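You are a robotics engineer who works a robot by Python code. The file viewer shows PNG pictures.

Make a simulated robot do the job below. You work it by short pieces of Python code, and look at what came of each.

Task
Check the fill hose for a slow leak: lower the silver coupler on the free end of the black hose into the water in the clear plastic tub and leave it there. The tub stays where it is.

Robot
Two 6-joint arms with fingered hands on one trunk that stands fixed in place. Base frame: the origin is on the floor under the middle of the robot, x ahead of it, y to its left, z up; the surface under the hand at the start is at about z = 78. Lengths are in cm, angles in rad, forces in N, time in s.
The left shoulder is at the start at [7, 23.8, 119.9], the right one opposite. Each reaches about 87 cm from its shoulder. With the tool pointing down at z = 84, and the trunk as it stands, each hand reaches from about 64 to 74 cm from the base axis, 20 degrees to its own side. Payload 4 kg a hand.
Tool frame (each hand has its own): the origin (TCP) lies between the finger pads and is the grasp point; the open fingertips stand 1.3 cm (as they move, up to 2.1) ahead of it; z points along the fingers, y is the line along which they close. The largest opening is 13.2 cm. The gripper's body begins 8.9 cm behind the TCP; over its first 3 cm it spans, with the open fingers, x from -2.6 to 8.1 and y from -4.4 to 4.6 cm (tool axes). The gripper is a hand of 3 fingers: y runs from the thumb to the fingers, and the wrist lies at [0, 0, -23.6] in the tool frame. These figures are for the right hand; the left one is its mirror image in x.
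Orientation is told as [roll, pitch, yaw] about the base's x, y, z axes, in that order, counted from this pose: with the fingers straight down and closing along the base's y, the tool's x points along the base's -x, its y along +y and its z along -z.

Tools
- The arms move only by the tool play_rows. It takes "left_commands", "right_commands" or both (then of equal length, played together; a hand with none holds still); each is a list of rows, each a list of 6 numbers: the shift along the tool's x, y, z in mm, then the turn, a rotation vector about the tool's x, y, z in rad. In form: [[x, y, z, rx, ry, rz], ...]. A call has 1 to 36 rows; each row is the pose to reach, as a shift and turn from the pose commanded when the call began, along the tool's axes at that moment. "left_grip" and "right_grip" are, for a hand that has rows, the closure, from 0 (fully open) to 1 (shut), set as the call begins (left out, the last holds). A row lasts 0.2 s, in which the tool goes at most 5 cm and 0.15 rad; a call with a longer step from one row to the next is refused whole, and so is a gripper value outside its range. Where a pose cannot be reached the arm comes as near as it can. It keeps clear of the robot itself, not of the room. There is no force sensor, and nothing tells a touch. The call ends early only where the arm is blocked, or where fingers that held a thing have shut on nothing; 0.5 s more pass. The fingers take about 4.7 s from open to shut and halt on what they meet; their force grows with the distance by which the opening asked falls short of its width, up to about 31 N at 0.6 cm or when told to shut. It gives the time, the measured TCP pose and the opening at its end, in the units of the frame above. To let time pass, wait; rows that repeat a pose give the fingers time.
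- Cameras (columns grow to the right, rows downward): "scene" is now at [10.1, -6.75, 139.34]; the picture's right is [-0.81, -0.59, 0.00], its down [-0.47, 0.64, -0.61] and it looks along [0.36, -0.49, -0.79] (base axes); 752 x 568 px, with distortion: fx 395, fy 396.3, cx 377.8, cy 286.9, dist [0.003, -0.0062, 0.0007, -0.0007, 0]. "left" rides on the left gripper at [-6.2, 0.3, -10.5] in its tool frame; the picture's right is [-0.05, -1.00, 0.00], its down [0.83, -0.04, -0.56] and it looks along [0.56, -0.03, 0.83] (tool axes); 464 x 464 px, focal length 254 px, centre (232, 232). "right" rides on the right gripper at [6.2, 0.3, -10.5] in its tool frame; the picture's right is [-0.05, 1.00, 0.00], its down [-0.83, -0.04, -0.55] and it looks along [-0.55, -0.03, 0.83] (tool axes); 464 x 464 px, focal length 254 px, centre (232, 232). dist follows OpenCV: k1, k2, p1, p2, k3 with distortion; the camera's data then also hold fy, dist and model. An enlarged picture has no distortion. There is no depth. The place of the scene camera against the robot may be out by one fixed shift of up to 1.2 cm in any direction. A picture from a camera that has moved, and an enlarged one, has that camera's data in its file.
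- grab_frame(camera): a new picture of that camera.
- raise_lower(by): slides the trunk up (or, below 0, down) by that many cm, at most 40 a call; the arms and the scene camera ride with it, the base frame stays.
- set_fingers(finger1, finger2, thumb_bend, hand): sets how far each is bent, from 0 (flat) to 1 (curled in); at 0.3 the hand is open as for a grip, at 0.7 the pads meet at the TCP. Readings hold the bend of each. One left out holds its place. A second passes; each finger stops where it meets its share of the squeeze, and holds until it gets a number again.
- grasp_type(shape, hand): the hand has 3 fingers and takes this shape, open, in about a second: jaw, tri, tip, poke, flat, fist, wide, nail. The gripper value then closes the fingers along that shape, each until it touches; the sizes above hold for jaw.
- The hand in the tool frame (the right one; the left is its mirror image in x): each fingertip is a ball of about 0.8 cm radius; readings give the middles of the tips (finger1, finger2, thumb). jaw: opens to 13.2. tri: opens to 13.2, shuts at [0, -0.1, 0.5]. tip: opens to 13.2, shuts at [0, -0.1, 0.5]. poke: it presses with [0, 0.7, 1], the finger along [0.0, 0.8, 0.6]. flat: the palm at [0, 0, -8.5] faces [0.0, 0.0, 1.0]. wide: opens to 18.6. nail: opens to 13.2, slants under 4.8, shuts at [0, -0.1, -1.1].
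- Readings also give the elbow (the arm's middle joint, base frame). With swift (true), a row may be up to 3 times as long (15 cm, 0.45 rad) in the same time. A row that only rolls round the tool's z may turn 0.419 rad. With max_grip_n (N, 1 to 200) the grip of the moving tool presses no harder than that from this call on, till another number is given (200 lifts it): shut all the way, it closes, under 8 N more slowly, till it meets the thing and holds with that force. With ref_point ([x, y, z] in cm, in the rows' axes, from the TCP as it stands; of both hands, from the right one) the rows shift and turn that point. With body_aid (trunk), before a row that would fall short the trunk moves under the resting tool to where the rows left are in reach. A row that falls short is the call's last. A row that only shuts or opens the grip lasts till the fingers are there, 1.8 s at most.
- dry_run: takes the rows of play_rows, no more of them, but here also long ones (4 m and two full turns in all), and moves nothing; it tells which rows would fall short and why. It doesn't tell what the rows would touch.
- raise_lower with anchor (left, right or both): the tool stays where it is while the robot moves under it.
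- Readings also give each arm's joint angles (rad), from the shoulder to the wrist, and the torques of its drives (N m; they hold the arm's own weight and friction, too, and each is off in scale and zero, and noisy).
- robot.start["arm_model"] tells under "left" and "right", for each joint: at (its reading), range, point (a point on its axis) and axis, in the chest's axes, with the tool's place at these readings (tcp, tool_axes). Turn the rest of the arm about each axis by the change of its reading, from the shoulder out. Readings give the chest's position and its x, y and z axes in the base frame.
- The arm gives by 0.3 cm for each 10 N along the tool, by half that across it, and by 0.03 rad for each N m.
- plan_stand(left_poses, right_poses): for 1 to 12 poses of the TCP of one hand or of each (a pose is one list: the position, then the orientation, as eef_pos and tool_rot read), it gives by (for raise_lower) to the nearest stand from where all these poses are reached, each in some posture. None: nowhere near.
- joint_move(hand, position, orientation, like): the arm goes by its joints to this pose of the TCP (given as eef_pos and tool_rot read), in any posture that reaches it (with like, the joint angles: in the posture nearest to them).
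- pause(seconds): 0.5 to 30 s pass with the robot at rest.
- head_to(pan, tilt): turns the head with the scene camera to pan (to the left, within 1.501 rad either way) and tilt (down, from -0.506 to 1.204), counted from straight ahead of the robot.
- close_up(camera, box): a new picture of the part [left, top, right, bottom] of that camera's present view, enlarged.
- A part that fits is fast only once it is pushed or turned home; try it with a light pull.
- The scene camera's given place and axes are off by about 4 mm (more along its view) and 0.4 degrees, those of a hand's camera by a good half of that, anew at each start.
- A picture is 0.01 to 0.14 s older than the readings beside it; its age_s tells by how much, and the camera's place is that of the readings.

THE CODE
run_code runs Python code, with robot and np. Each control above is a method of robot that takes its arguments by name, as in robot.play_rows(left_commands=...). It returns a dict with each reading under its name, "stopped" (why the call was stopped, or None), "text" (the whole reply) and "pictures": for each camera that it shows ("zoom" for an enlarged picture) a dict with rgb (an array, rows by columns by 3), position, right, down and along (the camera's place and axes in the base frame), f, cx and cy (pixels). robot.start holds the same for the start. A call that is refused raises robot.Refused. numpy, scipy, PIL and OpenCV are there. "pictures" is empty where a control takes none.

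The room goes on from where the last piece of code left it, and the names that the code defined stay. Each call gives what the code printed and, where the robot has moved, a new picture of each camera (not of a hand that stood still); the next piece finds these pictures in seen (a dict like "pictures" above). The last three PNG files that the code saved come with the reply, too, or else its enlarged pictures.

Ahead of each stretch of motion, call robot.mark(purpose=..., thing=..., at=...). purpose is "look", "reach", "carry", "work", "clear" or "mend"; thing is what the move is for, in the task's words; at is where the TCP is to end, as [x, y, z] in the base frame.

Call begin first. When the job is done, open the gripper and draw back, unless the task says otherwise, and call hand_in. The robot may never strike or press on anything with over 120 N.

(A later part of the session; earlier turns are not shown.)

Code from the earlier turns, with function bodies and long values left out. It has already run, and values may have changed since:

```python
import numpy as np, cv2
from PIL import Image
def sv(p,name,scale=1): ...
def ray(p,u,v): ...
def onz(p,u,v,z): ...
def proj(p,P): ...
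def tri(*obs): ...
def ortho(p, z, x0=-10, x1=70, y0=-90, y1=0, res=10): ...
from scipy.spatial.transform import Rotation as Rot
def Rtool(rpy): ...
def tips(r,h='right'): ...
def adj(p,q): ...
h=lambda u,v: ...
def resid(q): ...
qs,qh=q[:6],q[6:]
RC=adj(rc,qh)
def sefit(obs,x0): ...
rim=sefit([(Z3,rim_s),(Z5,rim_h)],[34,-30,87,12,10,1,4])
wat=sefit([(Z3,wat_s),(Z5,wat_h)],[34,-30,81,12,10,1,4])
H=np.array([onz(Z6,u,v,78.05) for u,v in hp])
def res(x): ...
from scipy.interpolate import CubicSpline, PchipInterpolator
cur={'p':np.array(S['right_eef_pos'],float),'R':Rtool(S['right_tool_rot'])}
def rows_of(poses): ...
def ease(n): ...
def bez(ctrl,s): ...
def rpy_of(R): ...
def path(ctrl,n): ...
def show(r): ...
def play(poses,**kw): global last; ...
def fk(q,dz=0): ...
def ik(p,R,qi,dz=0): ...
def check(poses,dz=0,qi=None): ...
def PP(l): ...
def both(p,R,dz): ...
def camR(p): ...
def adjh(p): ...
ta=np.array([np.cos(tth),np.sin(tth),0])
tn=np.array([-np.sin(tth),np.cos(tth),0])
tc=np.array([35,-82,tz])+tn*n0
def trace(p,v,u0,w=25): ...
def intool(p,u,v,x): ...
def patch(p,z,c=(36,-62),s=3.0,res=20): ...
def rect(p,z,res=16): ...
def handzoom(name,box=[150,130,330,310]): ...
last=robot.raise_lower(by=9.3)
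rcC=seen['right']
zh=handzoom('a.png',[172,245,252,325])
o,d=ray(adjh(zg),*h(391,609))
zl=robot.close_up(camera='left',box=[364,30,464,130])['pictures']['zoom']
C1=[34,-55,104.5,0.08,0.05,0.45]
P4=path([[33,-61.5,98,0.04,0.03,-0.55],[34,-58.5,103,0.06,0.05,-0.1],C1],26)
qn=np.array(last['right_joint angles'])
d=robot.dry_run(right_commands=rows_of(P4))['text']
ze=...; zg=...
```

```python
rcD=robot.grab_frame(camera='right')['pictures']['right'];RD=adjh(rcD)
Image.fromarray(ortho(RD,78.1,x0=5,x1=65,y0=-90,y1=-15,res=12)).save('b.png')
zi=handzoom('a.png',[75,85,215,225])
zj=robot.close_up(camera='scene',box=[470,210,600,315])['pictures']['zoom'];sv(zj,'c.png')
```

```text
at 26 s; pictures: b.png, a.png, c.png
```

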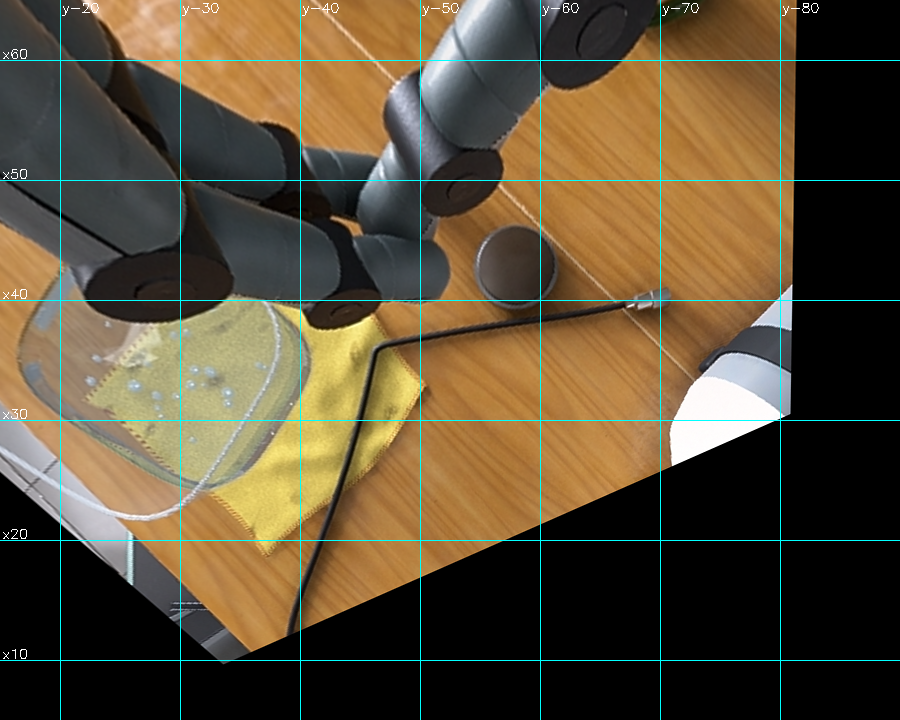

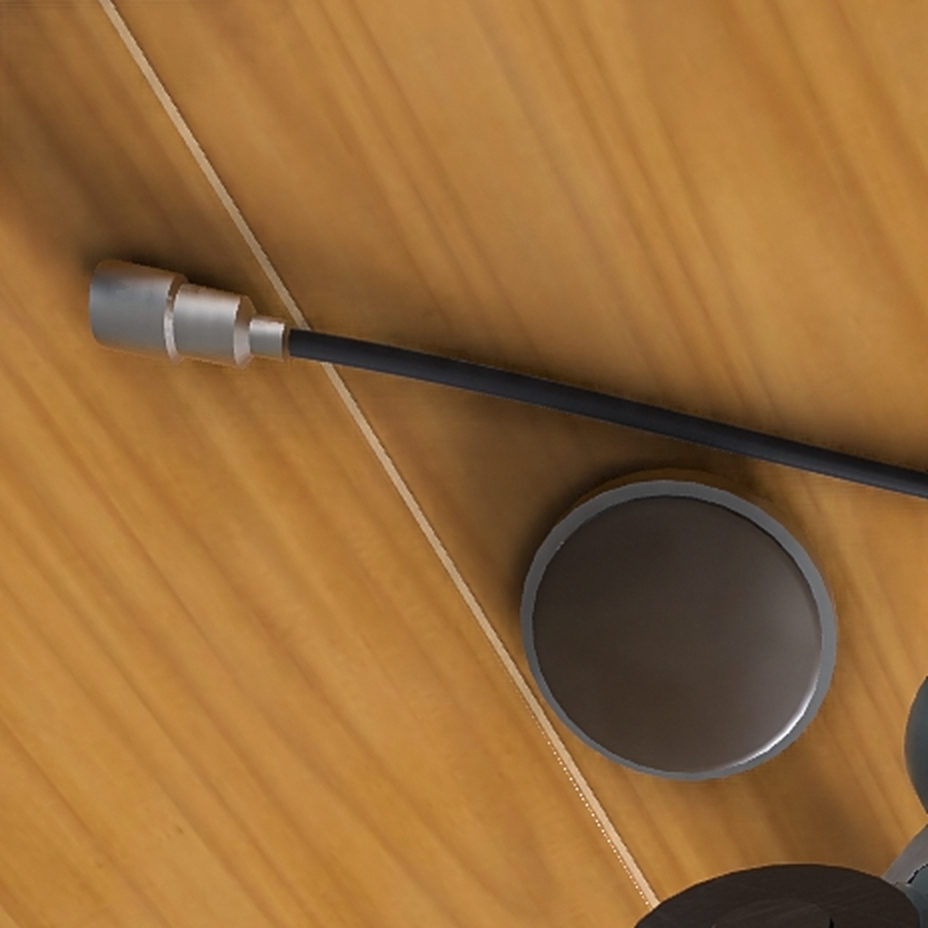

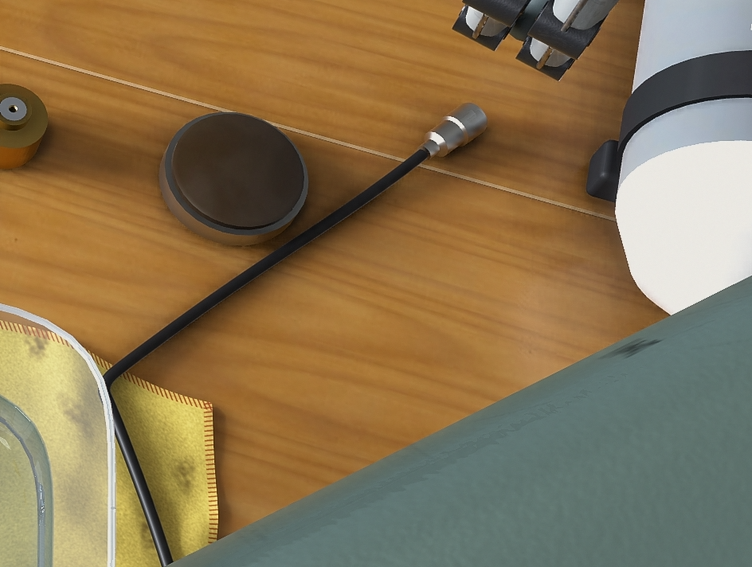

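```python
import time
ZI=adjh(zi);ZJ=adj(zj,qs)
print('neck',tri((ZI,*h(287,342)),(ZJ,428,151)),onz(ZI,*h(287,342),78.6))
print('big front',onz(ZI,*h(102,304),78.7),'step',onz(ZI,*h(178,318),78.7),'mid end',onz(ZI,*h(246,330),78.65))
print('lid',onz(ZI,*h(677,630),79.3),tri((ZI,*h(677,630)),(ZJ,238,173)), 'before',onz(RC,*h(362,292),79.3))
print('kink',tri((RD,265,168),(ZJ,107,382)))
zk=handzoom('a.png',[240,0,450,210]);ZK=adjh(zk)
im=np.array(Image.open('a.png'))
def se(x,n=80):
    t=np.linspace(0,2*np.pi,n);cx,cy,z,a,b,th,m=x
    l=np.stack([a*np.sign(np.cos(t))*abs(np.cos(t))**(2/m),b*np.sign(np.sin(t))*abs(np.sin(t))**(2/m)],1)
    return np.stack([cx+l[:,0]*np.cos(th)-l[:,1]*np.sin(th),cy+l[:,0]*np.sin(th)+l[:,1]*np.cos(th),np.full(n,z)],1)
for u,v in proj(ZK,se(rim)): cv2.circle(im,(int(2*u),int(2*v)),2,(255,0,0),-1)
for u,v in proj(ZK,se(wat)): cv2.circle(im,(int(2*u),int(2*v)),2,(0,0,255),-1)
Image.fromarray(im).save('a.png')
```

```text
neck (array([ 39.84, -67.42,  76.63]), [0.3, 0.3]) [ 39.58 -66.94  78.6 ]
big front [ 40.17 -70.33  78.7 ] step [ 39.89 -68.95  78.7 ] mid end [ 39.64 -67.71  78.65]
lid [ 42.26 -57.99  79.3 ] (array([ 42.71, -57.99,  77.27]), [0.28, 0.28]) before [ 42.22 -58.02  79.3 ]
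kink (array([ 36.07, -46.18,  77.17]), [0.27, 0.27])
at 26 s; pictures: a.png
```

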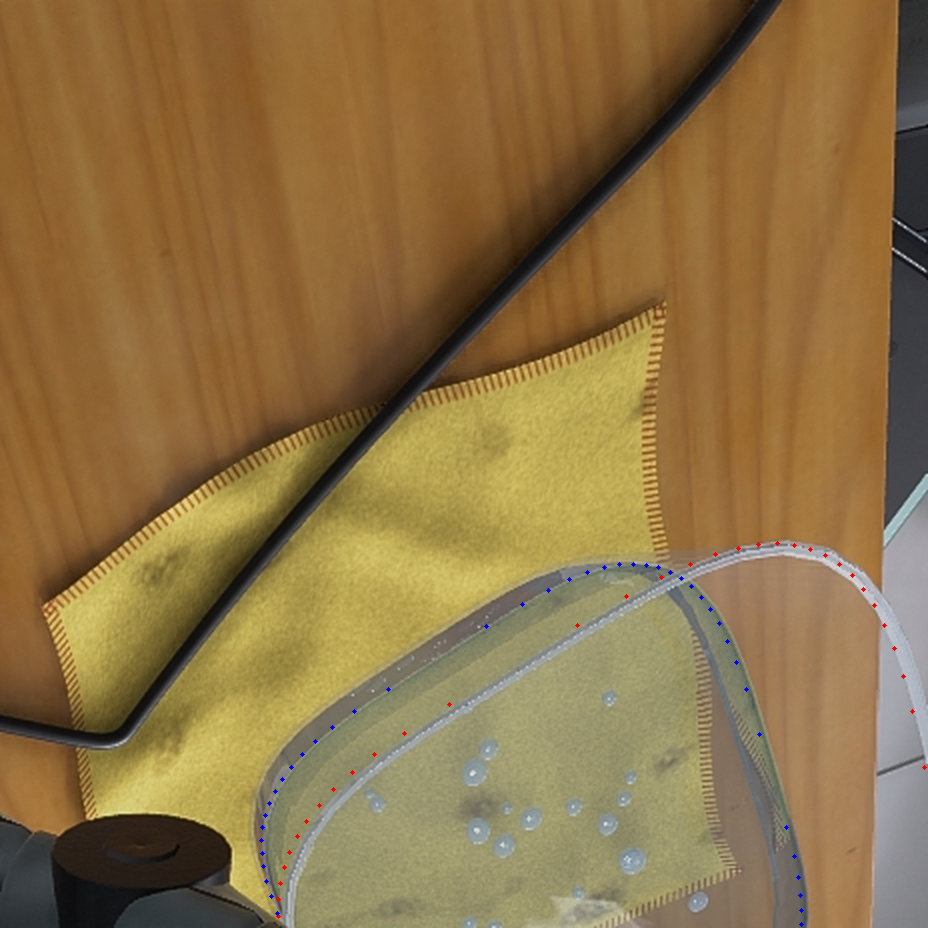

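```python
def AN(a,n,z): return np.array([tc[0],tc[1],z])+a*ta+n*tn
def make_rod(apex=-48.5,kink=-1.13,mc=25,w=0.5,kEI=1.0,gj=0.8,N=30):
    mid=(apex-41.4)/2
    pts=[AN(-37.4,0,82.9),AN(-40.5,0.1,82.7),AN(mid-0.8,1.8,81.8),AN(apex,6.6,80.3),AN(mid-0.8,11.5,78.9),[15.97,-43.2,78.3],[18.23,-45.8,78.1],[20.83,-49.9,78.1]]+[[*p[:2],78.1] for p in H]+[[48.1,-81.9,78.1]]
    pts=np.array(pts,float);s=np.r_[0,np.cumsum(np.linalg.norm(np.diff(pts,axis=0),axis=1))]
    cs=CubicSpline(s,pts);X=cs(np.linspace(0,s[-1],N+1));l=np.linalg.norm(np.diff(X,axis=0),axis=1)
    Fr=[]
    for t in np.diff(X,axis=0)/l[:,None]:
        y=np.cross([0,0,1],t);y/=np.linalg.norm(y);Fr.append(np.stack([t,y,np.cross(t,y)],1))
    rel=[Fr[0]]+[Fr[i-1].T@Fr[i] for i in range(1,N)]
    ki=int(round((l.sum()-25)/l.mean()))
    Kk=Rot.from_rotvec([0,0,kink]).as_matrix();rel[ki]=rel[ki]@Kk
    EI=kEI*(mc+w*23*.375)*552/2.2
    return dict(N=N,l=l,rel=np.array(rel),x0=X[0],k=EI/l.mean()*np.array([gj,1,1]),mc=mc,w=w,ki=ki,th=np.zeros((N,3)))
SUB=5
def rod_fk(r,th):
    D=Rot.from_rotvec(th).as_matrix();R=np.eye(3);Rs=[];X=[r['x0']]
    for i in range(r['N']):
        R=R@r['rel'][i]@D[i];Rs.append(R);X.append(X[-1]+R[:,0]*r['l'][i])
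    X=np.array(X);f=(np.arange(SUB)+1)/SUB
    P=(X[:-1,None]+(X[1:]-X[:-1])[:,None]*f[None,:,None]).reshape(-1,3)
    return np.array(Rs),X,P
def sdfs(P):
    e=((P[:,1]-P[:,0])+45.3)*0.7071;dz=P[:,2]-77.8
    dt=np.where((e>0)&(dz>0),np.hypot(e,dz),np.maximum(e,dz))
    d=P[:,:2]-rim[:2];c,s=np.cos(rim[5]),np.sin(rim[5]);a=c*d[:,0]+s*d[:,1];b=-s*d[:,0]+c*d[:,1]
    zz=np.minimum(P[:,2],86.2);A_=11.32-(86.2-zz)*0.2;B_=9.08-(86.2-zz)*0.17
    rho=((a/A_)**4+(b/B_)**4+1e-12)**.25;g=np.hypot(a**3/A_**4,b**3/B_**4)/rho**3+1e-9
    dr=(rho-1)/g;dw=np.hypot(dr,np.maximum(P[:,2]-86.2,0))-0.2
    dt=np.where(rho<1,P[:,2]-78.4,dt)
    return np.stack([dt,dw],1)
def skew(v):
    M=np.zeros(v.shape[:-1]+(3,3));M[...,0,1]=-v[...,2];M[...,0,2]=v[...,1];M[...,1,0]=v[...,2];M[...,1,2]=-v[...,0];M[...,2,0]=-v[...,1];M[...,2,1]=v[...,0];return M
def normals(P):
    n=np.stack([(sdfs(P+e*1e-3)-sdfs(P-e*1e-3)) for e in np.eye(3)],2);return n/(np.linalg.norm(n,axis=2,keepdims=True)+1e-12)
def rod_step(r,hold=None,mu=(0.5,0.3),visc=0.02,kc=150.,iters=12):
    N=r['N'];M=N*SUB;th=r['th'];_,_,P0=rod_fk(r,th)
    m=np.full(M,r['w']*r['l'].mean()/SUB);m[-6:]+=r['mc']/6
    rad=np.full(M,0.3);rad[-6:-3]=0.7;rad[-3:]=0.85
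    pen0=np.maximum(rad[:,None]-sdfs(P0),0);n0=normals(P0);fr=kc*pen0*np.array(mu);act=np.argwhere(fr>0)
    gi=M-4
    def ev(th,der):
        Rs,X,P=rod_fk(r,th);pen=np.maximum(rad[:,None]-sdfs(P),0);dP=P-P0
        E=.5*(r['k']*th**2).sum()+m@P[:,2]+.5*kc*(pen**2).sum()+.5*visc*(dP**2).sum()
        g=visc*dP;g[:,2]+=m;C=np.tile(np.eye(3)*visc,(M,1,1))
        for i,j in act:
            T_=np.eye(3)-np.outer(n0[i,j],n0[i,j]);u=T_@dP[i];s=np.sqrt(u@u+1e-5);E+=fr[i,j]*s;g[i]+=fr[i,j]*u/s;C[i]+=fr[i,j]/s*(T_-0.9*np.outer(u,u)/s**2)
        if hold is not None:
            e=P[gi]-hold[0];E+=.5*200*e@e;g[gi]+=200*e;C[gi]+=200*np.eye(3)
            if hold[1] is not None: er=Rot.from_matrix(Rs[-1]@hold[1].T).as_rotvec();E+=.5*1e4*er@er
        if not der: return E
        n=normals(P);g-=kc*(pen[:,:,None]*n).sum(1);C+=kc*np.einsum('ij,ijk,ijl->ikl',(pen>0)*1.,n,n)
        Sk=skew(th);W=Rs@(np.eye(3)-Sk/2+Sk@Sk/6)
        J=-skew(P[:,None]-X[None,:-1])@W[None]*(np.arange(M)[:,None]//SUB>=np.arange(N)[None])[:,:,None,None]
        J=J.transpose(0,2,1,3).reshape(M,3,3*N)
        G=(r['k']*th).ravel()+J.reshape(-1,3*N).T@g.ravel();Hs=np.diag(np.tile(r['k'],N))+J.reshape(-1,3*N).T@(C@J).reshape(-1,3*N)
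        if hold is not None and hold[1] is not None:
            Jw=W.transpose(1,0,2).reshape(3,-1);G+=1e4*Jw.T@er;Hs+=1e4*Jw.T@Jw
        return E,G,Hs,J
    for it in range(iters):
        E,G,Hs,J=ev(th,1);d=-np.linalg.solve(Hs,G);mv=np.linalg.norm(J@d,axis=1).max();a=min(1,0.3/(mv+1e-9))
        for _ in range(8):
            if ev(th+a*d.reshape(N,3),0)<E: break
            a/=2
        th=th+a*d.reshape(N,3)
        if mv<2e-3: break
    r['th']=th;Rs,X,P=rod_fk(r,th);r['X']=X;r['P']=P;r['Rs']=Rs;r['load']=kc*np.maximum(rad[:,None]-sdfs(P),0)[-6:,0].sum()
    r['F']=None if hold is None else 200*(P[gi]-hold[0])
    return np.linalg.norm(P-P0,axis=1).max()
def Rc(yaw,pitch=0,roll=0): return Rot.from_euler('xyz',[roll,pitch,yaw]).as_matrix()
def draw(list_,name):
    im=np.full((900,1300,3),255,np.uint8);f=lambda p:(int((-5-p[1])*10),int((62-p[0])*10));g=lambda p:(int(20+(p[0]+5)*10),int(880-(p[2]-74)*10));g2=lambda p:(int(700+(-10-p[1])*10),int(880-(p[2]-74)*10))
    for F in(f,g,g2):
        for c in (se(rim),se(wat)):
            cv2.polylines(im,[np.array([F(p) for p in c])],True,(120,120,120),1)
    cv2.line(im,f([45.3,0]),f([0,-45.3]),(150,100,0),1);cv2.line(im,(0,842),(1300,842),(150,100,0),1)
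    cols=[(0,0,0),(255,0,0),(0,160,0),(0,0,255),(200,0,200),(0,170,170),(220,140,0),(120,120,0)]
    for i,X in enumerate(list_):
        for F in(f,g,g2):
            cv2.polylines(im,[np.array([F(p) for p in X])],False,cols[i%8],2);cv2.circle(im,F(X[-1]),7,cols[i%8],1)
    Image.fromarray(im).save(name)
import copy
def prep(**kw):
    r=make_rod(**kw);kk=kw.get('kink',-1.13);ki=r['ki'];base=r['rel'][ki]@Rc(-kk)
    for s in np.linspace(0,1,30):
        r['rel'][ki]=base@Rc(kk*s)
        tgt=np.array([39.9,-68.9,78.7]) if abs(kk)>0.8 else np.array([57,-62,78.7])
        rod_step(r,hold=(np.array([47.1,-80.9,78.7])*(1-s)+tgt*s,None),mu=(0.05,0.05))
    for _ in range(15): rod_step(r)
    return r
t0=time.time();rods=[prep(),prep(apex=-46.5),prep(mc=10,w=0.6)];print(time.time()-t0)
for r_ in rods: print(r_['l'].sum(),r_['X'][r_['ki']],r_['X'][-1])
draw([r_['X'] for r_ in rods]+[np.array([[12.3,-39.2,78],[20,-41.5,78],[28,-44.3,78],[36,-46.3,78],[39.6,-67,78]])],'a.png')
```

```text
3.4540820121765137
76.36432385033143 [ 36.42 -45.49  78.1 ] [ 40.23 -70.49  78.62]
73.60477661512252 [ 37.01 -46.36  78.1 ] [ 40.37 -70.53  78.62]
76.36432385033143 [ 36.49 -45.47  78.1 ] [ 41.65 -70.23  78.65]
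at 26 s; pictures: a.png
```

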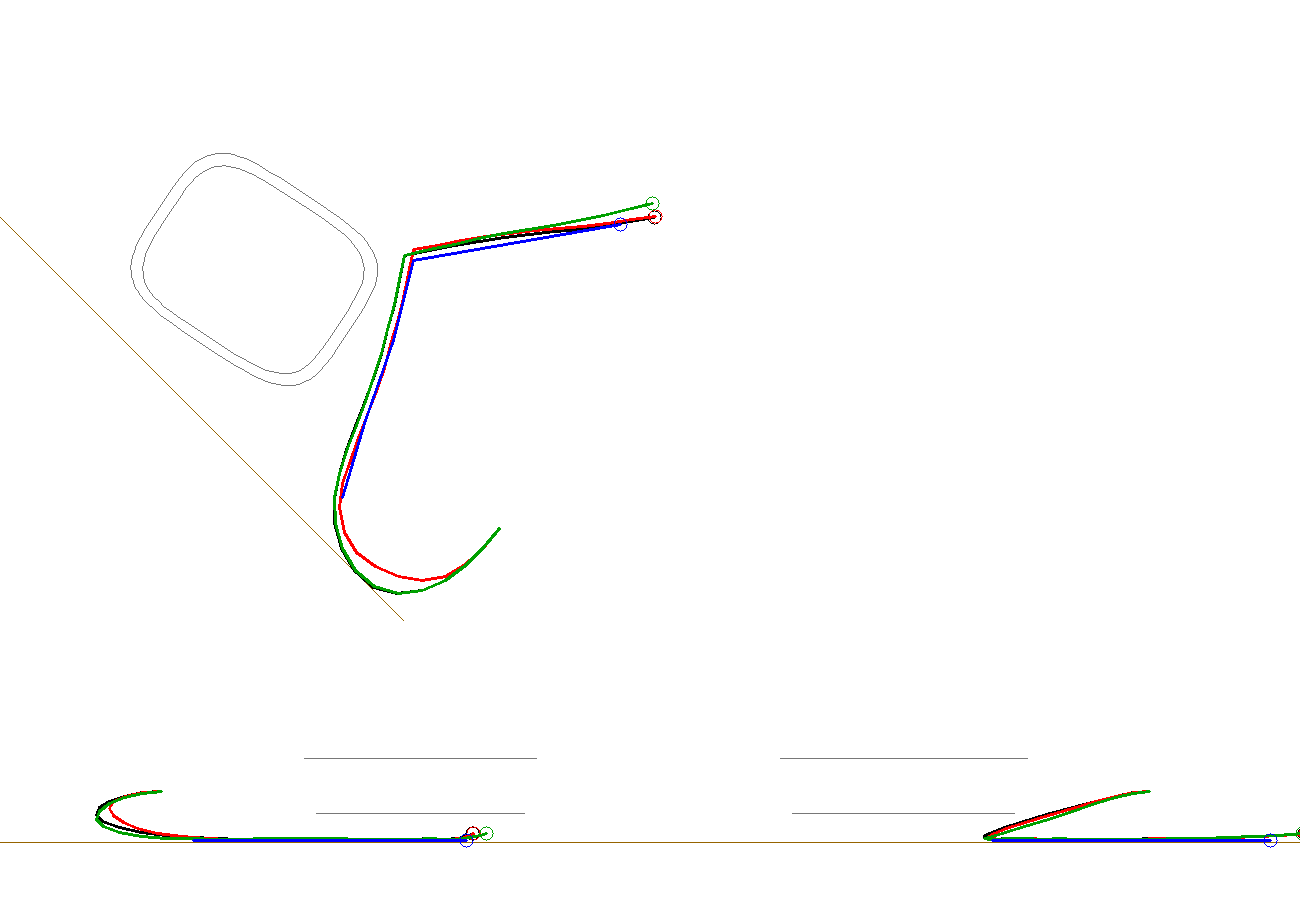

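```python
def carry(r,wps,n=12,verbose=True):
    r=copy.deepcopy(r);out=[];w0=np.r_[r['P'][-4],-1.37,0,0];Fm=0
    Roff=Rc(-1.37).T@r['Rs'][-1];Roff=Rc(0,0,Rot.from_matrix(Roff).as_rotvec()[0])
    for w in wps:
        w=np.array(w,float)
        for s in np.arange(1,n+1)/n:
            x=w0*(1-s)+w*s;rod_step(r,hold=(x[:3],Rc(*x[3:])@Roff));Fm=max(Fm,np.linalg.norm(r['F']))
        w0=w;out.append(r['X'])
        if verbose: print(w,'F',r['F'],'kink',r['X'][r['ki']],'wall gap %.1f'%(sdfs(r['P'])[:,1].min()-.3),'max bend %.2f'%np.linalg.norm(r['th'][:,1:],axis=1).max())
    for i in range(60):
        if rod_step(r,visc=0.1 if i<5 else 0.01,mu=(0.3,0.3))<0.01 and i>8: break
    out.append(r['X']);P=r['P']
    print('  released: centre',P[-4],'slope %.0f'%np.degrees(np.arcsin(-r['Rs'][-1][2,0])),'load %.1f'%r['load'],'kink',r['X'][r['ki']],'inside len %.1f'%((len(P)-1-np.argmin(sdfs(P)[:-8,1]))*r['l'].mean()/SUB),'Fmax %.0f'%Fm)
    return out
W1=[[42,-64,88,-1.2,0.3,0],[45,-55,96,-0.95,0.45,0],[45,-42,97,-0.6,0.45,0],[40,-30,95,-0.35,0.45,0],[39.5,-29,87,-0.35,0.45,0],[39.5,-29,80.5,-0.35,0.45,0]]
o=carry(rods[0],W1);draw(o,'a.png')
o2=[carry(r_,W1,verbose=False) for r_ in rods[1:]]
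draw([o[-1]]+[x[-1] for x in o2],'b.png')
```

```text
[ 42.  -64.   88.   -1.2   0.3   0. ] F [ 16.12 -33.6  -43.95] kink [ 36.01 -42.36  82.51] wall gap -0.1 max bend 0.14
[ 45.   -55.    96.    -0.95   0.45   0.  ] F [ 22.1  -47.08 -59.99] kink [ 35.55 -42.02  81.53] wall gap -0.1 max bend 0.33
[ 45.   -42.    97.    -0.6    0.45   0.  ] F [106.48 -94.59  -6.67] kink [ 34.52 -42.73  79.58] wall gap -0.4 max bend 0.46
[ 40.   -30.    95.    -0.35   0.45   0.  ] F [ 72.92 -44.68 -38.46] kink [ 27.84 -38.34  80.79] wall gap -0.5 max bend 0.42
[ 39.5  -29.    87.    -0.35   0.45   0.  ] F [ 29.44 -11.62 -12.28] kink [ 18.28 -21.57  83.04] wall gap 0.6 max bend 0.25
[ 39.5  -29.    80.5   -0.35   0.45   0.  ] F [10.15  5.05 -3.05] kink [ 19.04 -20.19  87.73] wall gap -0.3 max bend 0.21
  released: centre [ 39.67 -28.12  79.95] slope 30 load 9.2 kink [ 19.   -20.65  88.24] inside len 15.3 Fmax 147
  released: centre [ 42.99 -26.92  79.74] slope 26 load 24.4 kink [ 22.18 -22.5   87.95] inside len 17.7 Fmax 276
  released: centre [ 47.95 -27.68  87.09] slope -11 load 0.0 kink [ 29.67 -39.03  77.99] inside len 24.9 Fmax 119
at 26 s; pictures: a.png, b.png
```

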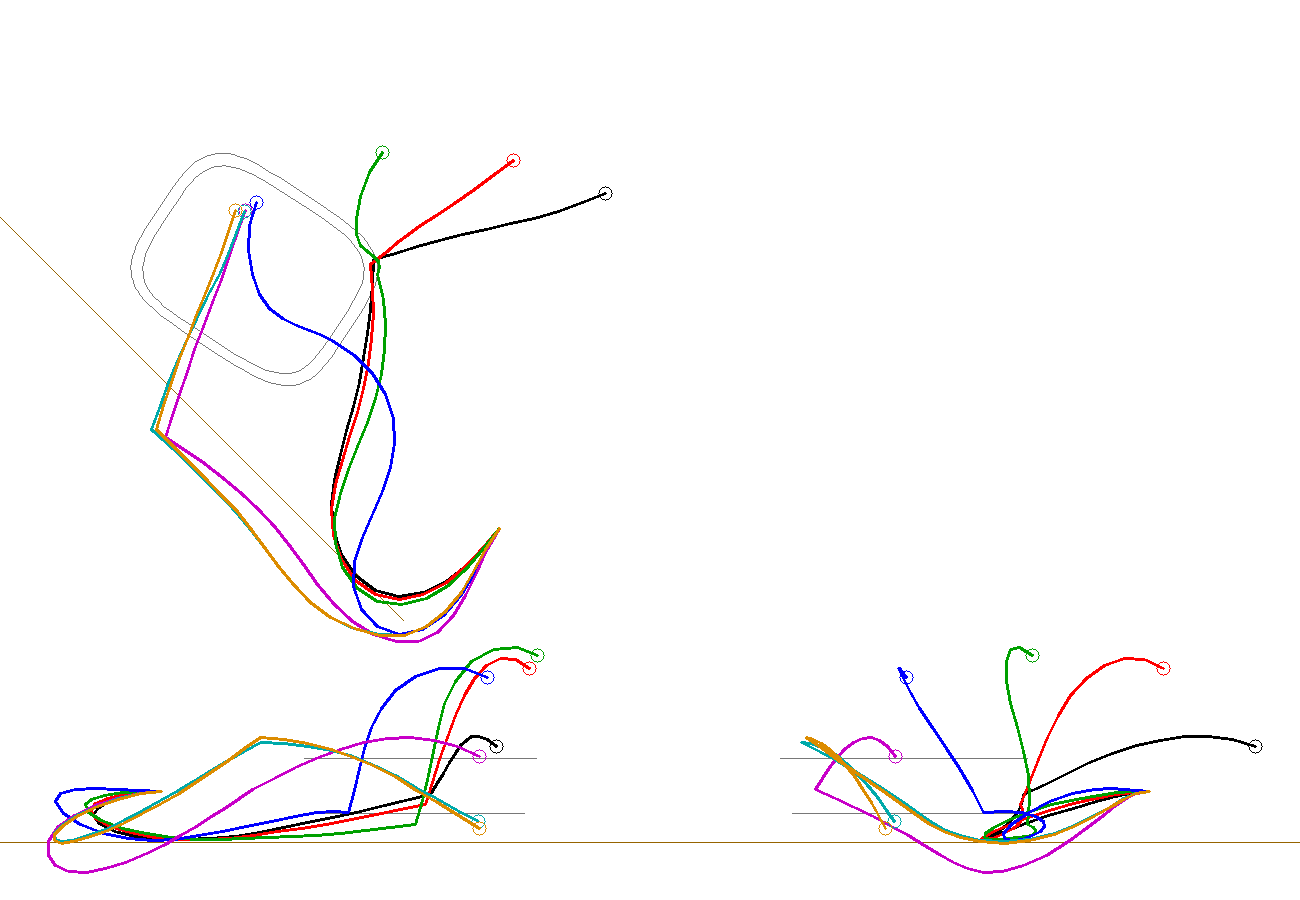

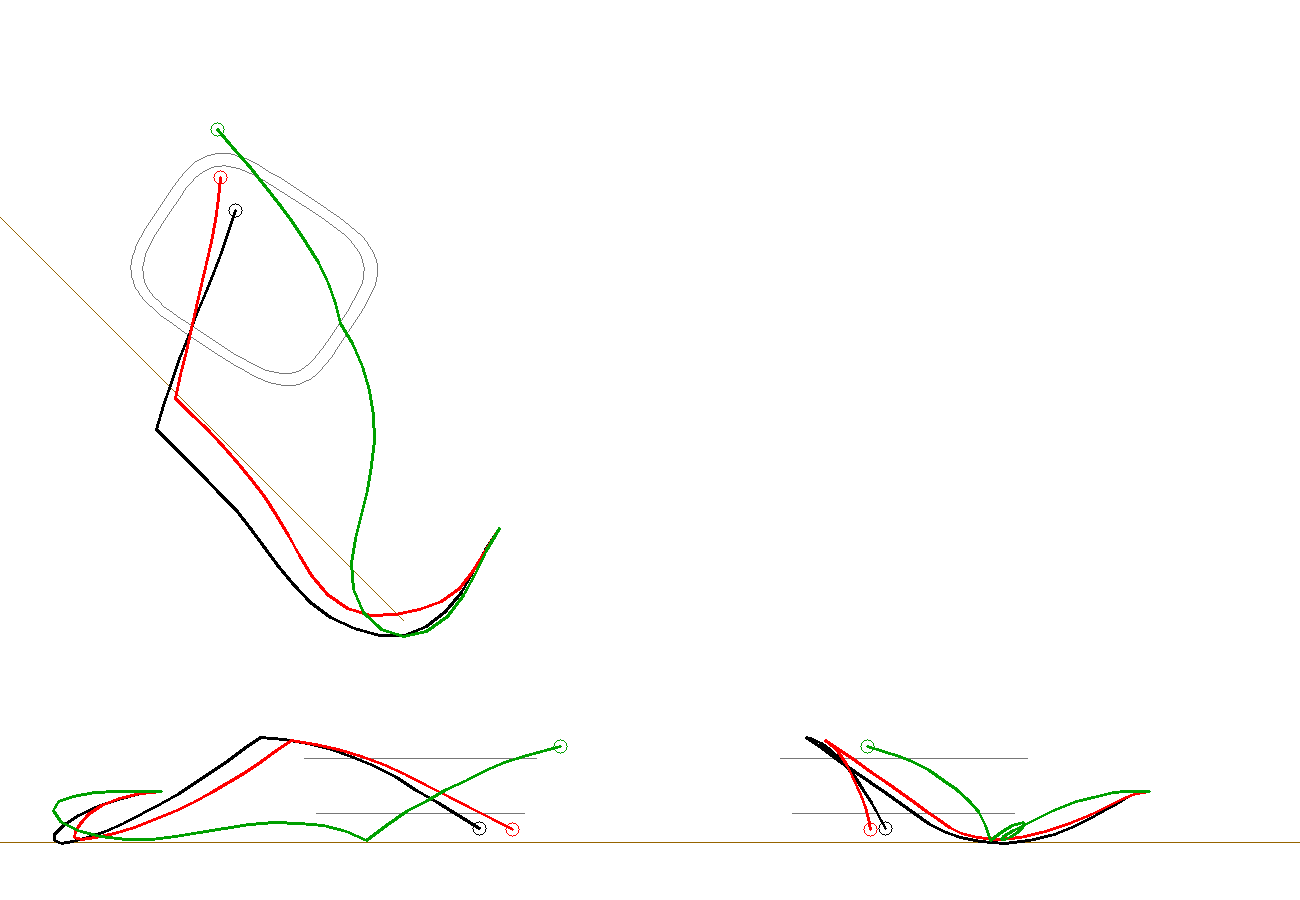

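```python
rods+= [prep(mc=10,w=0.6,kEI=0.7),prep(mc=25,w=0.4,gj=0.3)]
W2=[[41,-70,90,-1.3,0.3,0],[42,-66,103,-1.15,0.5,-0.1],[44,-52,106,-0.75,0.5,-0.2],[44,-38,105,-0.4,0.5,-0.2],[41,-29,99,-0.2,0.5,-0.2],[40,-28.5,88,-0.2,0.45,-0.1],[40,-28.5,80.5,-0.2,0.45,0]]
o=carry(rods[0],W2);draw(o,'a.png')
o2=[carry(r_,W2,verbose=(i==2)) for i,r_ in enumerate(rods[1:])]
draw([o[-1]]+[x[-1] for x in o2],'b.png');draw(o2[2],'c.png')
```

```text
[ 41.  -70.   90.   -1.3   0.3   0. ] F [  0.49  -3.31 -49.19] kink [ 35.94 -47.46  86.02] wall gap 4.1 max bend 0.13
[ 42.   -66.   103.    -1.15   0.5   -0.1 ] F [ -4.72  -1.86 -61.2 ] kink [ 33.74 -45.72  96.63] wall gap 6.4 max bend 0.22
[ 44.   -52.   106.    -0.75   0.5   -0.2 ] F [  3.52  -6.62 -57.26] kink [ 29.77 -36.1   98.73] wall gap 4.8 max bend 0.22
[ 44.  -38.  105.   -0.4   0.5  -0.2] F [  8.52  -6.25 -53.52] kink [ 24.98 -28.13  98.09] wall gap 5.8 max bend 0.21
[ 41.  -29.   99.   -0.2   0.5  -0.2] F [ 16.66  -1.54 -46.66] kink [ 20.   -22.34  93.88] wall gap 8.4 max bend 0.18
[ 40.   -28.5   88.    -0.2    0.45  -0.1 ] F [ 21.92   3.2  -42.92] kink [ 18.79 -20.19  85.14] wall gap 2.0 max bend 0.21
[ 40.   -28.5   80.5   -0.2    0.45   0.  ] F [ 47.18  -8.87 -27.5 ] kink [ 19.06 -20.68  86.65] wall gap -0.4 max bend 0.22
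  released: centre [ 42.56 -28.8   79.37] slope 8 load 14.3 kink [ 20.64 -19.95  79.8 ] inside len 15.3 Fmax 61
  released: centre [ 42.8  -28.27  79.76] slope 26 load 22.2 kink [ 22.44 -22.    87.88] inside len 17.7 Fmax 62
  released: centre [ 40.23 -28.78  82.14] slope 23 load 0.0 kink [ 18.76 -20.64  85.19] inside len 15.3 Fmax 43
[ 41.  -70.   90.   -1.3   0.3   0. ] F [ -2.45   2.31 -33.4 ] kink [ 35.84 -48.77  82.  ] wall gap 6.0 max bend 0.24
[ 42.   -66.   103.    -1.15   0.5   -0.1 ] F [ -4.56   1.57 -41.03] kink [ 34.66 -47.92  92.11] wall gap 6.1 max bend 0.35
[ 44.   -52.   106.    -0.75   0.5   -0.2 ] F [  6.21  -4.83 -32.21] kink [ 33.67 -36.94  94.26] wall gap 1.3 max bend 0.33
[ 44.  -38.  105.   -0.4   0.5  -0.2] F [  9.34  -2.73 -29.8 ] kink [ 29.16 -27.3   93.44] wall gap 0.2 max bend 0.32
[ 41.  -29.   99.   -0.2   0.5  -0.2] F [  5.84  -0.51 -31.86] kink [ 23.26 -22.16  88.07] wall gap 4.8 max bend 0.31
[ 40.   -28.5   88.    -0.2    0.45  -0.1 ] F [  7.46   1.13 -20.53] kink [ 20.95 -21.13  79.6 ] wall gap -0.1 max bend 0.22
[ 40.   -28.5   80.5   -0.2    0.45   0.  ] F [24.31 -6.52 -7.46] kink [ 19.19 -20.24  82.9 ] wall gap -0.3 max bend 0.18
  released: centre [ 41.81 -29.71  79.32] slope 4 load 6.4 kink [ 20.44 -20.47  76.75] inside len 14.8 Fmax 41
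  released: centre [ 42.8  -27.98  79.74] slope 25 load 24.0 kink [ 21.52 -22.28  88.42] inside len 17.8 Fmax 55
at 26 s; pictures: a.png, b.png, c.png
```

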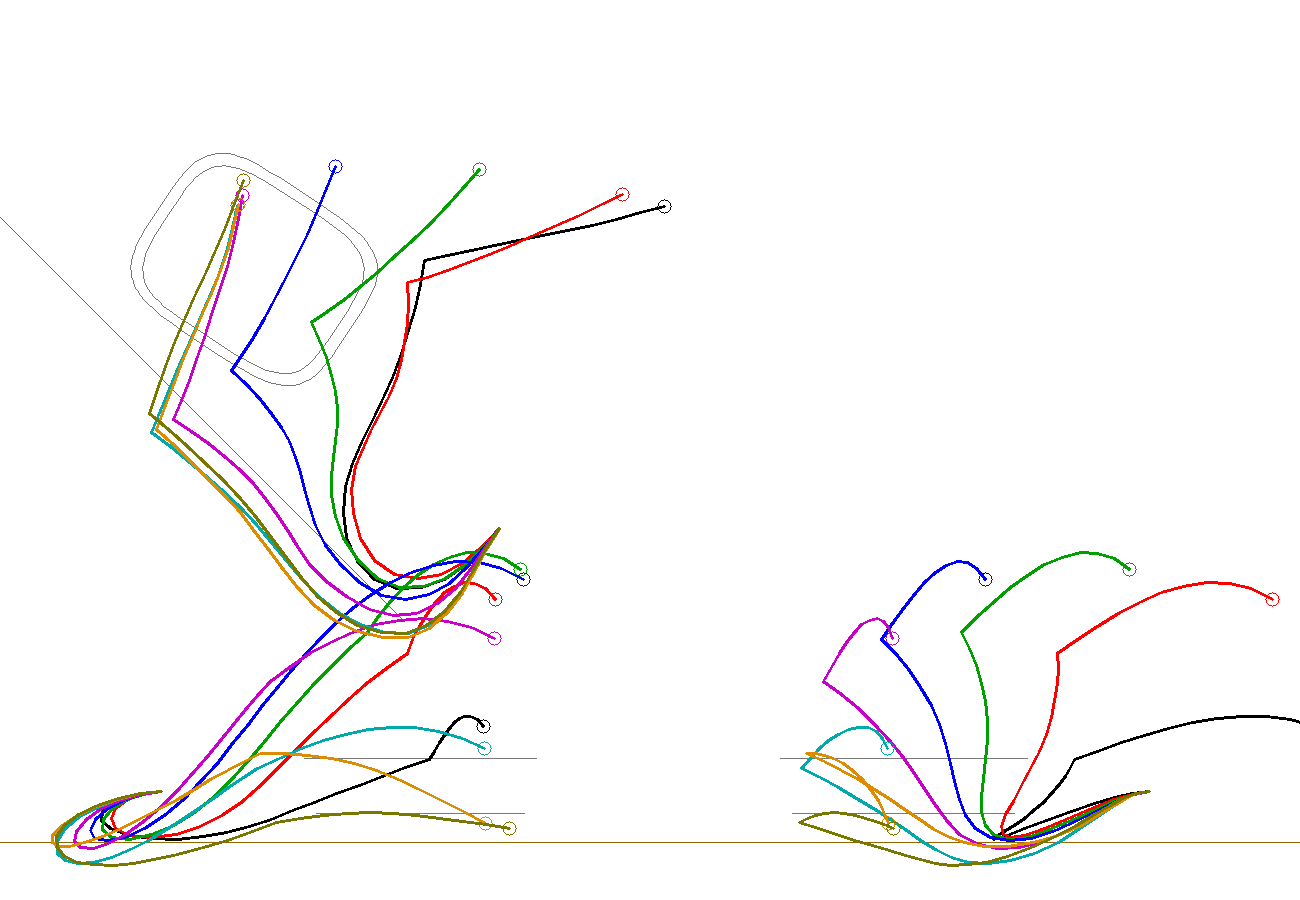

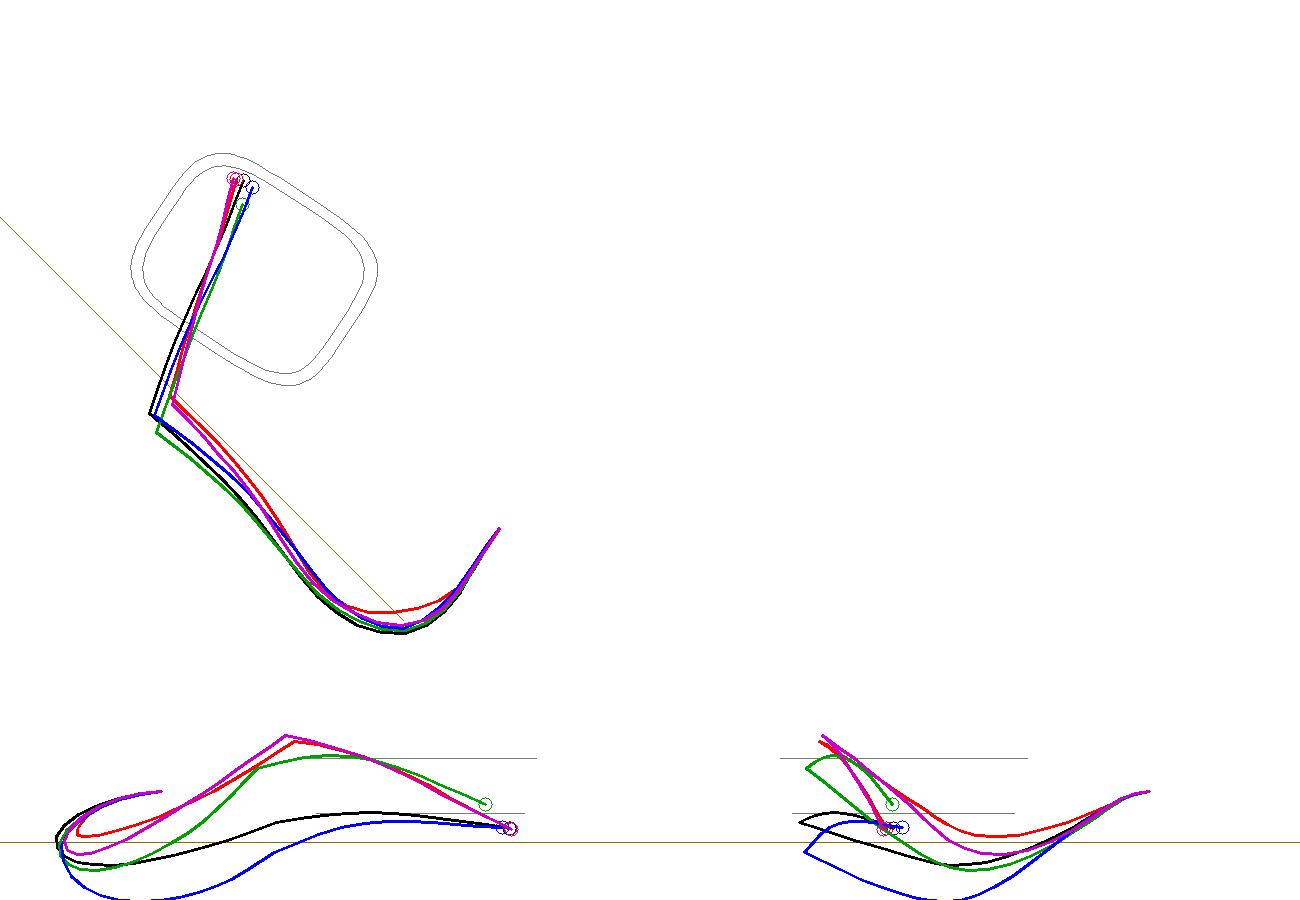

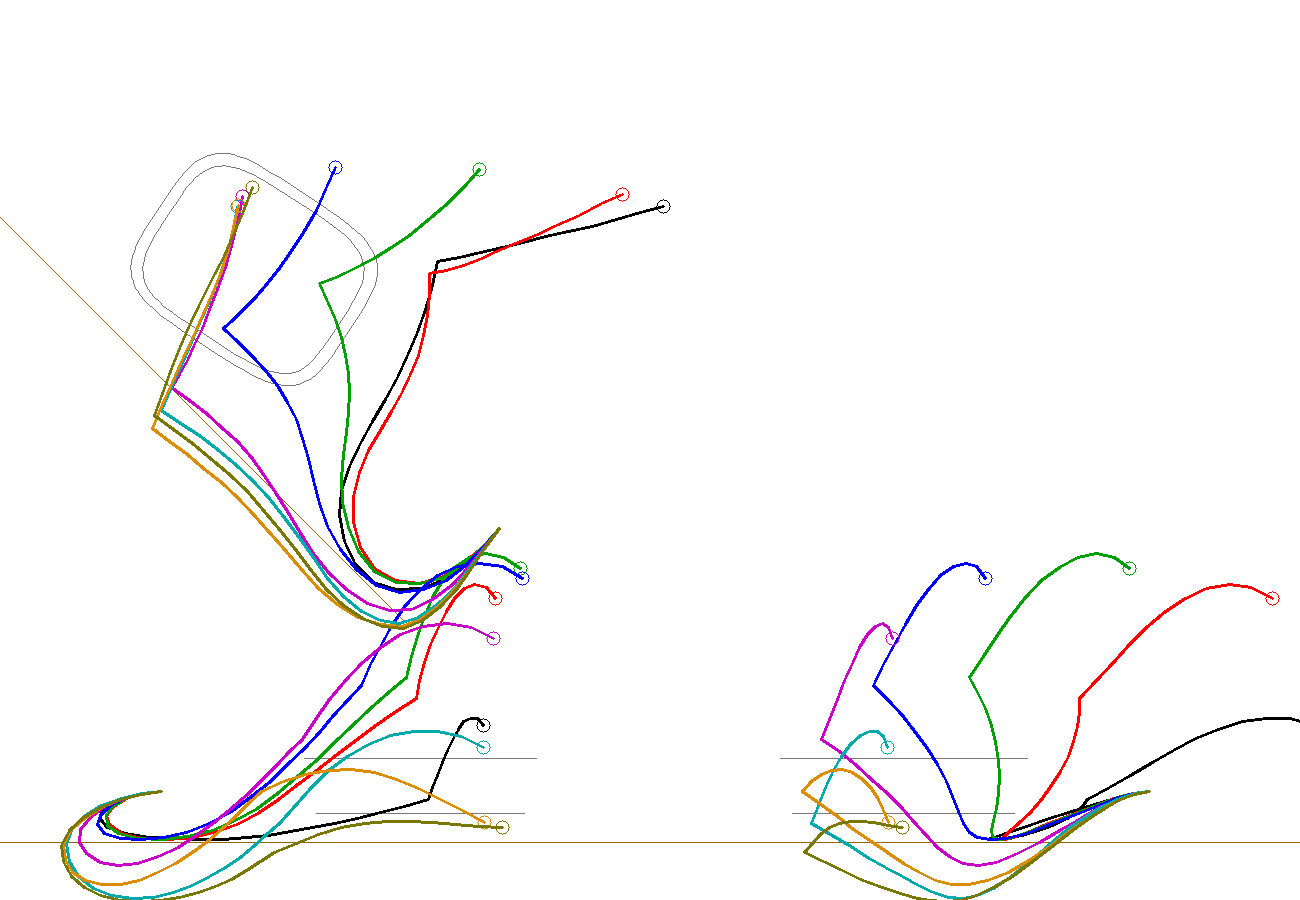

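```python
def sdfs(P):
    e=((P[:,1]-P[:,0])+EDGE)*0.7071;dz=P[:,2]-77.8
    dt=np.where((e>0)&(dz>0),np.hypot(e,dz),np.maximum(e,dz))
    d=P[:,:2]-rim[:2];c,s=np.cos(rim[5]),np.sin(rim[5]);a=c*d[:,0]+s*d[:,1];b=-s*d[:,0]+c*d[:,1]
    zz=np.clip(P[:,2],76,86.2);A_=11.32-(86.2-zz)*0.2;B_=9.08-(86.2-zz)*0.17
    rho=((a/A_)**4+(b/B_)**4+1e-12)**.25;g=np.hypot(a**3/A_**4,b**3/B_**4)/rho**3+1e-9
    dr=(rho-1)/g;dw=np.hypot(dr,np.maximum(P[:,2]-85.8,0))-0.65
    dt=np.where(rho<1,P[:,2]-78.4,dt)
    return np.stack([dt,dw],1)
e1,e2=onz(ZK,*h(896,20),77.8),onz(ZK,*h(881,850),77.8);print(e1,e2,e1[0]-e1[1],e2[0]-e2[1]);EDGE=e1[0]-e1[1]
rods=[prep(),prep(apex=-46.5,mc=15,w=0.6),prep(mc=15,w=0.6),prep(mc=8,w=0.6)]
pre=[[41,-70,90,-1.3,0.3,0],[42,-66,103,-1.15,0.5,-0.1]]
opts={
'left':pre+[[44,-52,106,-0.75,0.5,-0.2],[44,-38,105,-0.4,0.5,-0.2],[42,-28,99,-0.1,0.5,-0.2],[41,-27.5,88,-0.1,0.45,-0.1],[41,-27.5,80.2,-0.1,0.45,0]],
'diag':pre+[[46,-52,106,-0.5,0.5,0],[46,-38,105,0.2,0.5,0],[42,-28,99,0.7,0.5,0],[40,-26,88,0.7,0.45,0],[40,-26,80.2,0.7,0.45,0]],
'flipdown':pre+[[48,-52,104,-0.2,0.3,-0.2],[45,-36,103,0.8,0.4,-0.4],[38,-26,97,1.4,0.5,-0.4],[36,-25,88,1.5,0.45,-0.3],[36,-25,80.2,1.5,0.45,-0.3]],
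'across':pre+[[42,-52,106,-0.9,0.5,-0.2],[40,-40,105,-0.7,0.5,-0.2],[38,-35,99,-0.8,0.5,-0.2],[37,-35,88,-0.9,0.45,-0.1],[37,-35,80.2,-0.9,0.45,0]]}
res_={}
for k,W in opts.items():
    print(k);res_[k]=[carry(r_,W,n=10,verbose=False) for r_ in rods]
draw([res_[k][0][-1] for k in opts],'a.png');draw([res_[k][2][-1] for k in opts],'b.png');draw(res_['flipdown'][2],'c.png')
```

```text
[ 10.88 -35.39  77.8 ] [ 28.95 -16.81  77.8 ] 46.267931717187025 45.76523260828702
left
  released: centre [ 42.38 -28.03  79.81] slope 27 load 20.2 kink [ 21.25 -21.69  88.15] inside len 17.3 Fmax 62
  released: centre [ 42.46 -27.87  79.87] slope 28 load 11.1 kink [ 21.8  -22.49  87.49] inside len 17.7 Fmax 51
  released: centre [ 42.37 -28.05  79.91] slope 28 load 9.9 kink [ 20.98 -22.09  87.33] inside len 17.3 Fmax 51
  released: centre [ 42.38 -27.93  79.97] slope 29 load 3.7 kink [ 20.87 -22.3   86.68] inside len 17.8 Fmax 41
diag
  released: centre [ 42.16 -28.74  79.79] slope 27 load 23.2 kink [ 21.11 -22.11  88.12] inside len 17.3 Fmax 62
  released: centre [ 42.   -29.24  79.83] slope 27 load 14.3 kink [ 21.4  -23.64  87.51] inside len 18.2 Fmax 51
  released: centre [ 41.73 -29.65  79.86] slope 27 load 13.0 kink [ 20.38 -23.56  87.36] inside len 17.8 Fmax 51
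  released: centre [ 40.78 -31.17  79.93] slope 28 load 4.9 kink [ 19.54 -24.61  86.78] inside len 17.8 Fmax 41
flipdown
  released: centre [ 42.33 -26.36  79.87] slope 29 load 17.8 kink [ 21.1  -20.79  88.42] inside len 16.3 Fmax 74
  released: centre [ 42.05 -26.53  79.37] slope 11 load 31.3 kink [ 33.13 -44.35  89.19] inside len 19.6 Fmax 51
  released: centre [ 42.07 -26.64  79.38] slope 10 load 29.9 kink [ 32.22 -44.72  89.61] inside len 20.4 Fmax 51
  released: centre [ 40.37 -26.2   80.03] slope 31 load 0.9 kink [ 32.5  -46.9   85.52] inside len 20.9 Fmax 41
across
  released: centre [ 40.45 -31.61  79.83] slope 28 load 19.8 kink [ 20.79 -21.62  88.07] inside len 17.3 Fmax 62
  released: centre [ 40.56 -31.48  79.89] slope 29 load 10.0 kink [ 21.29 -22.34  87.39] inside len 17.2 Fmax 51
  released: centre [ 40.43 -31.63  79.93] slope 29 load 9.8 kink [ 20.47 -21.94  87.19] inside len 17.3 Fmax 51
  released: centre [ 40.03 -32.22  80.  ] slope 31 load 3.7 kink [ 20.5  -21.73  86.44] inside len 17.3 Fmax 41
at 26 s; pictures: a.png, b.png, c.png
```

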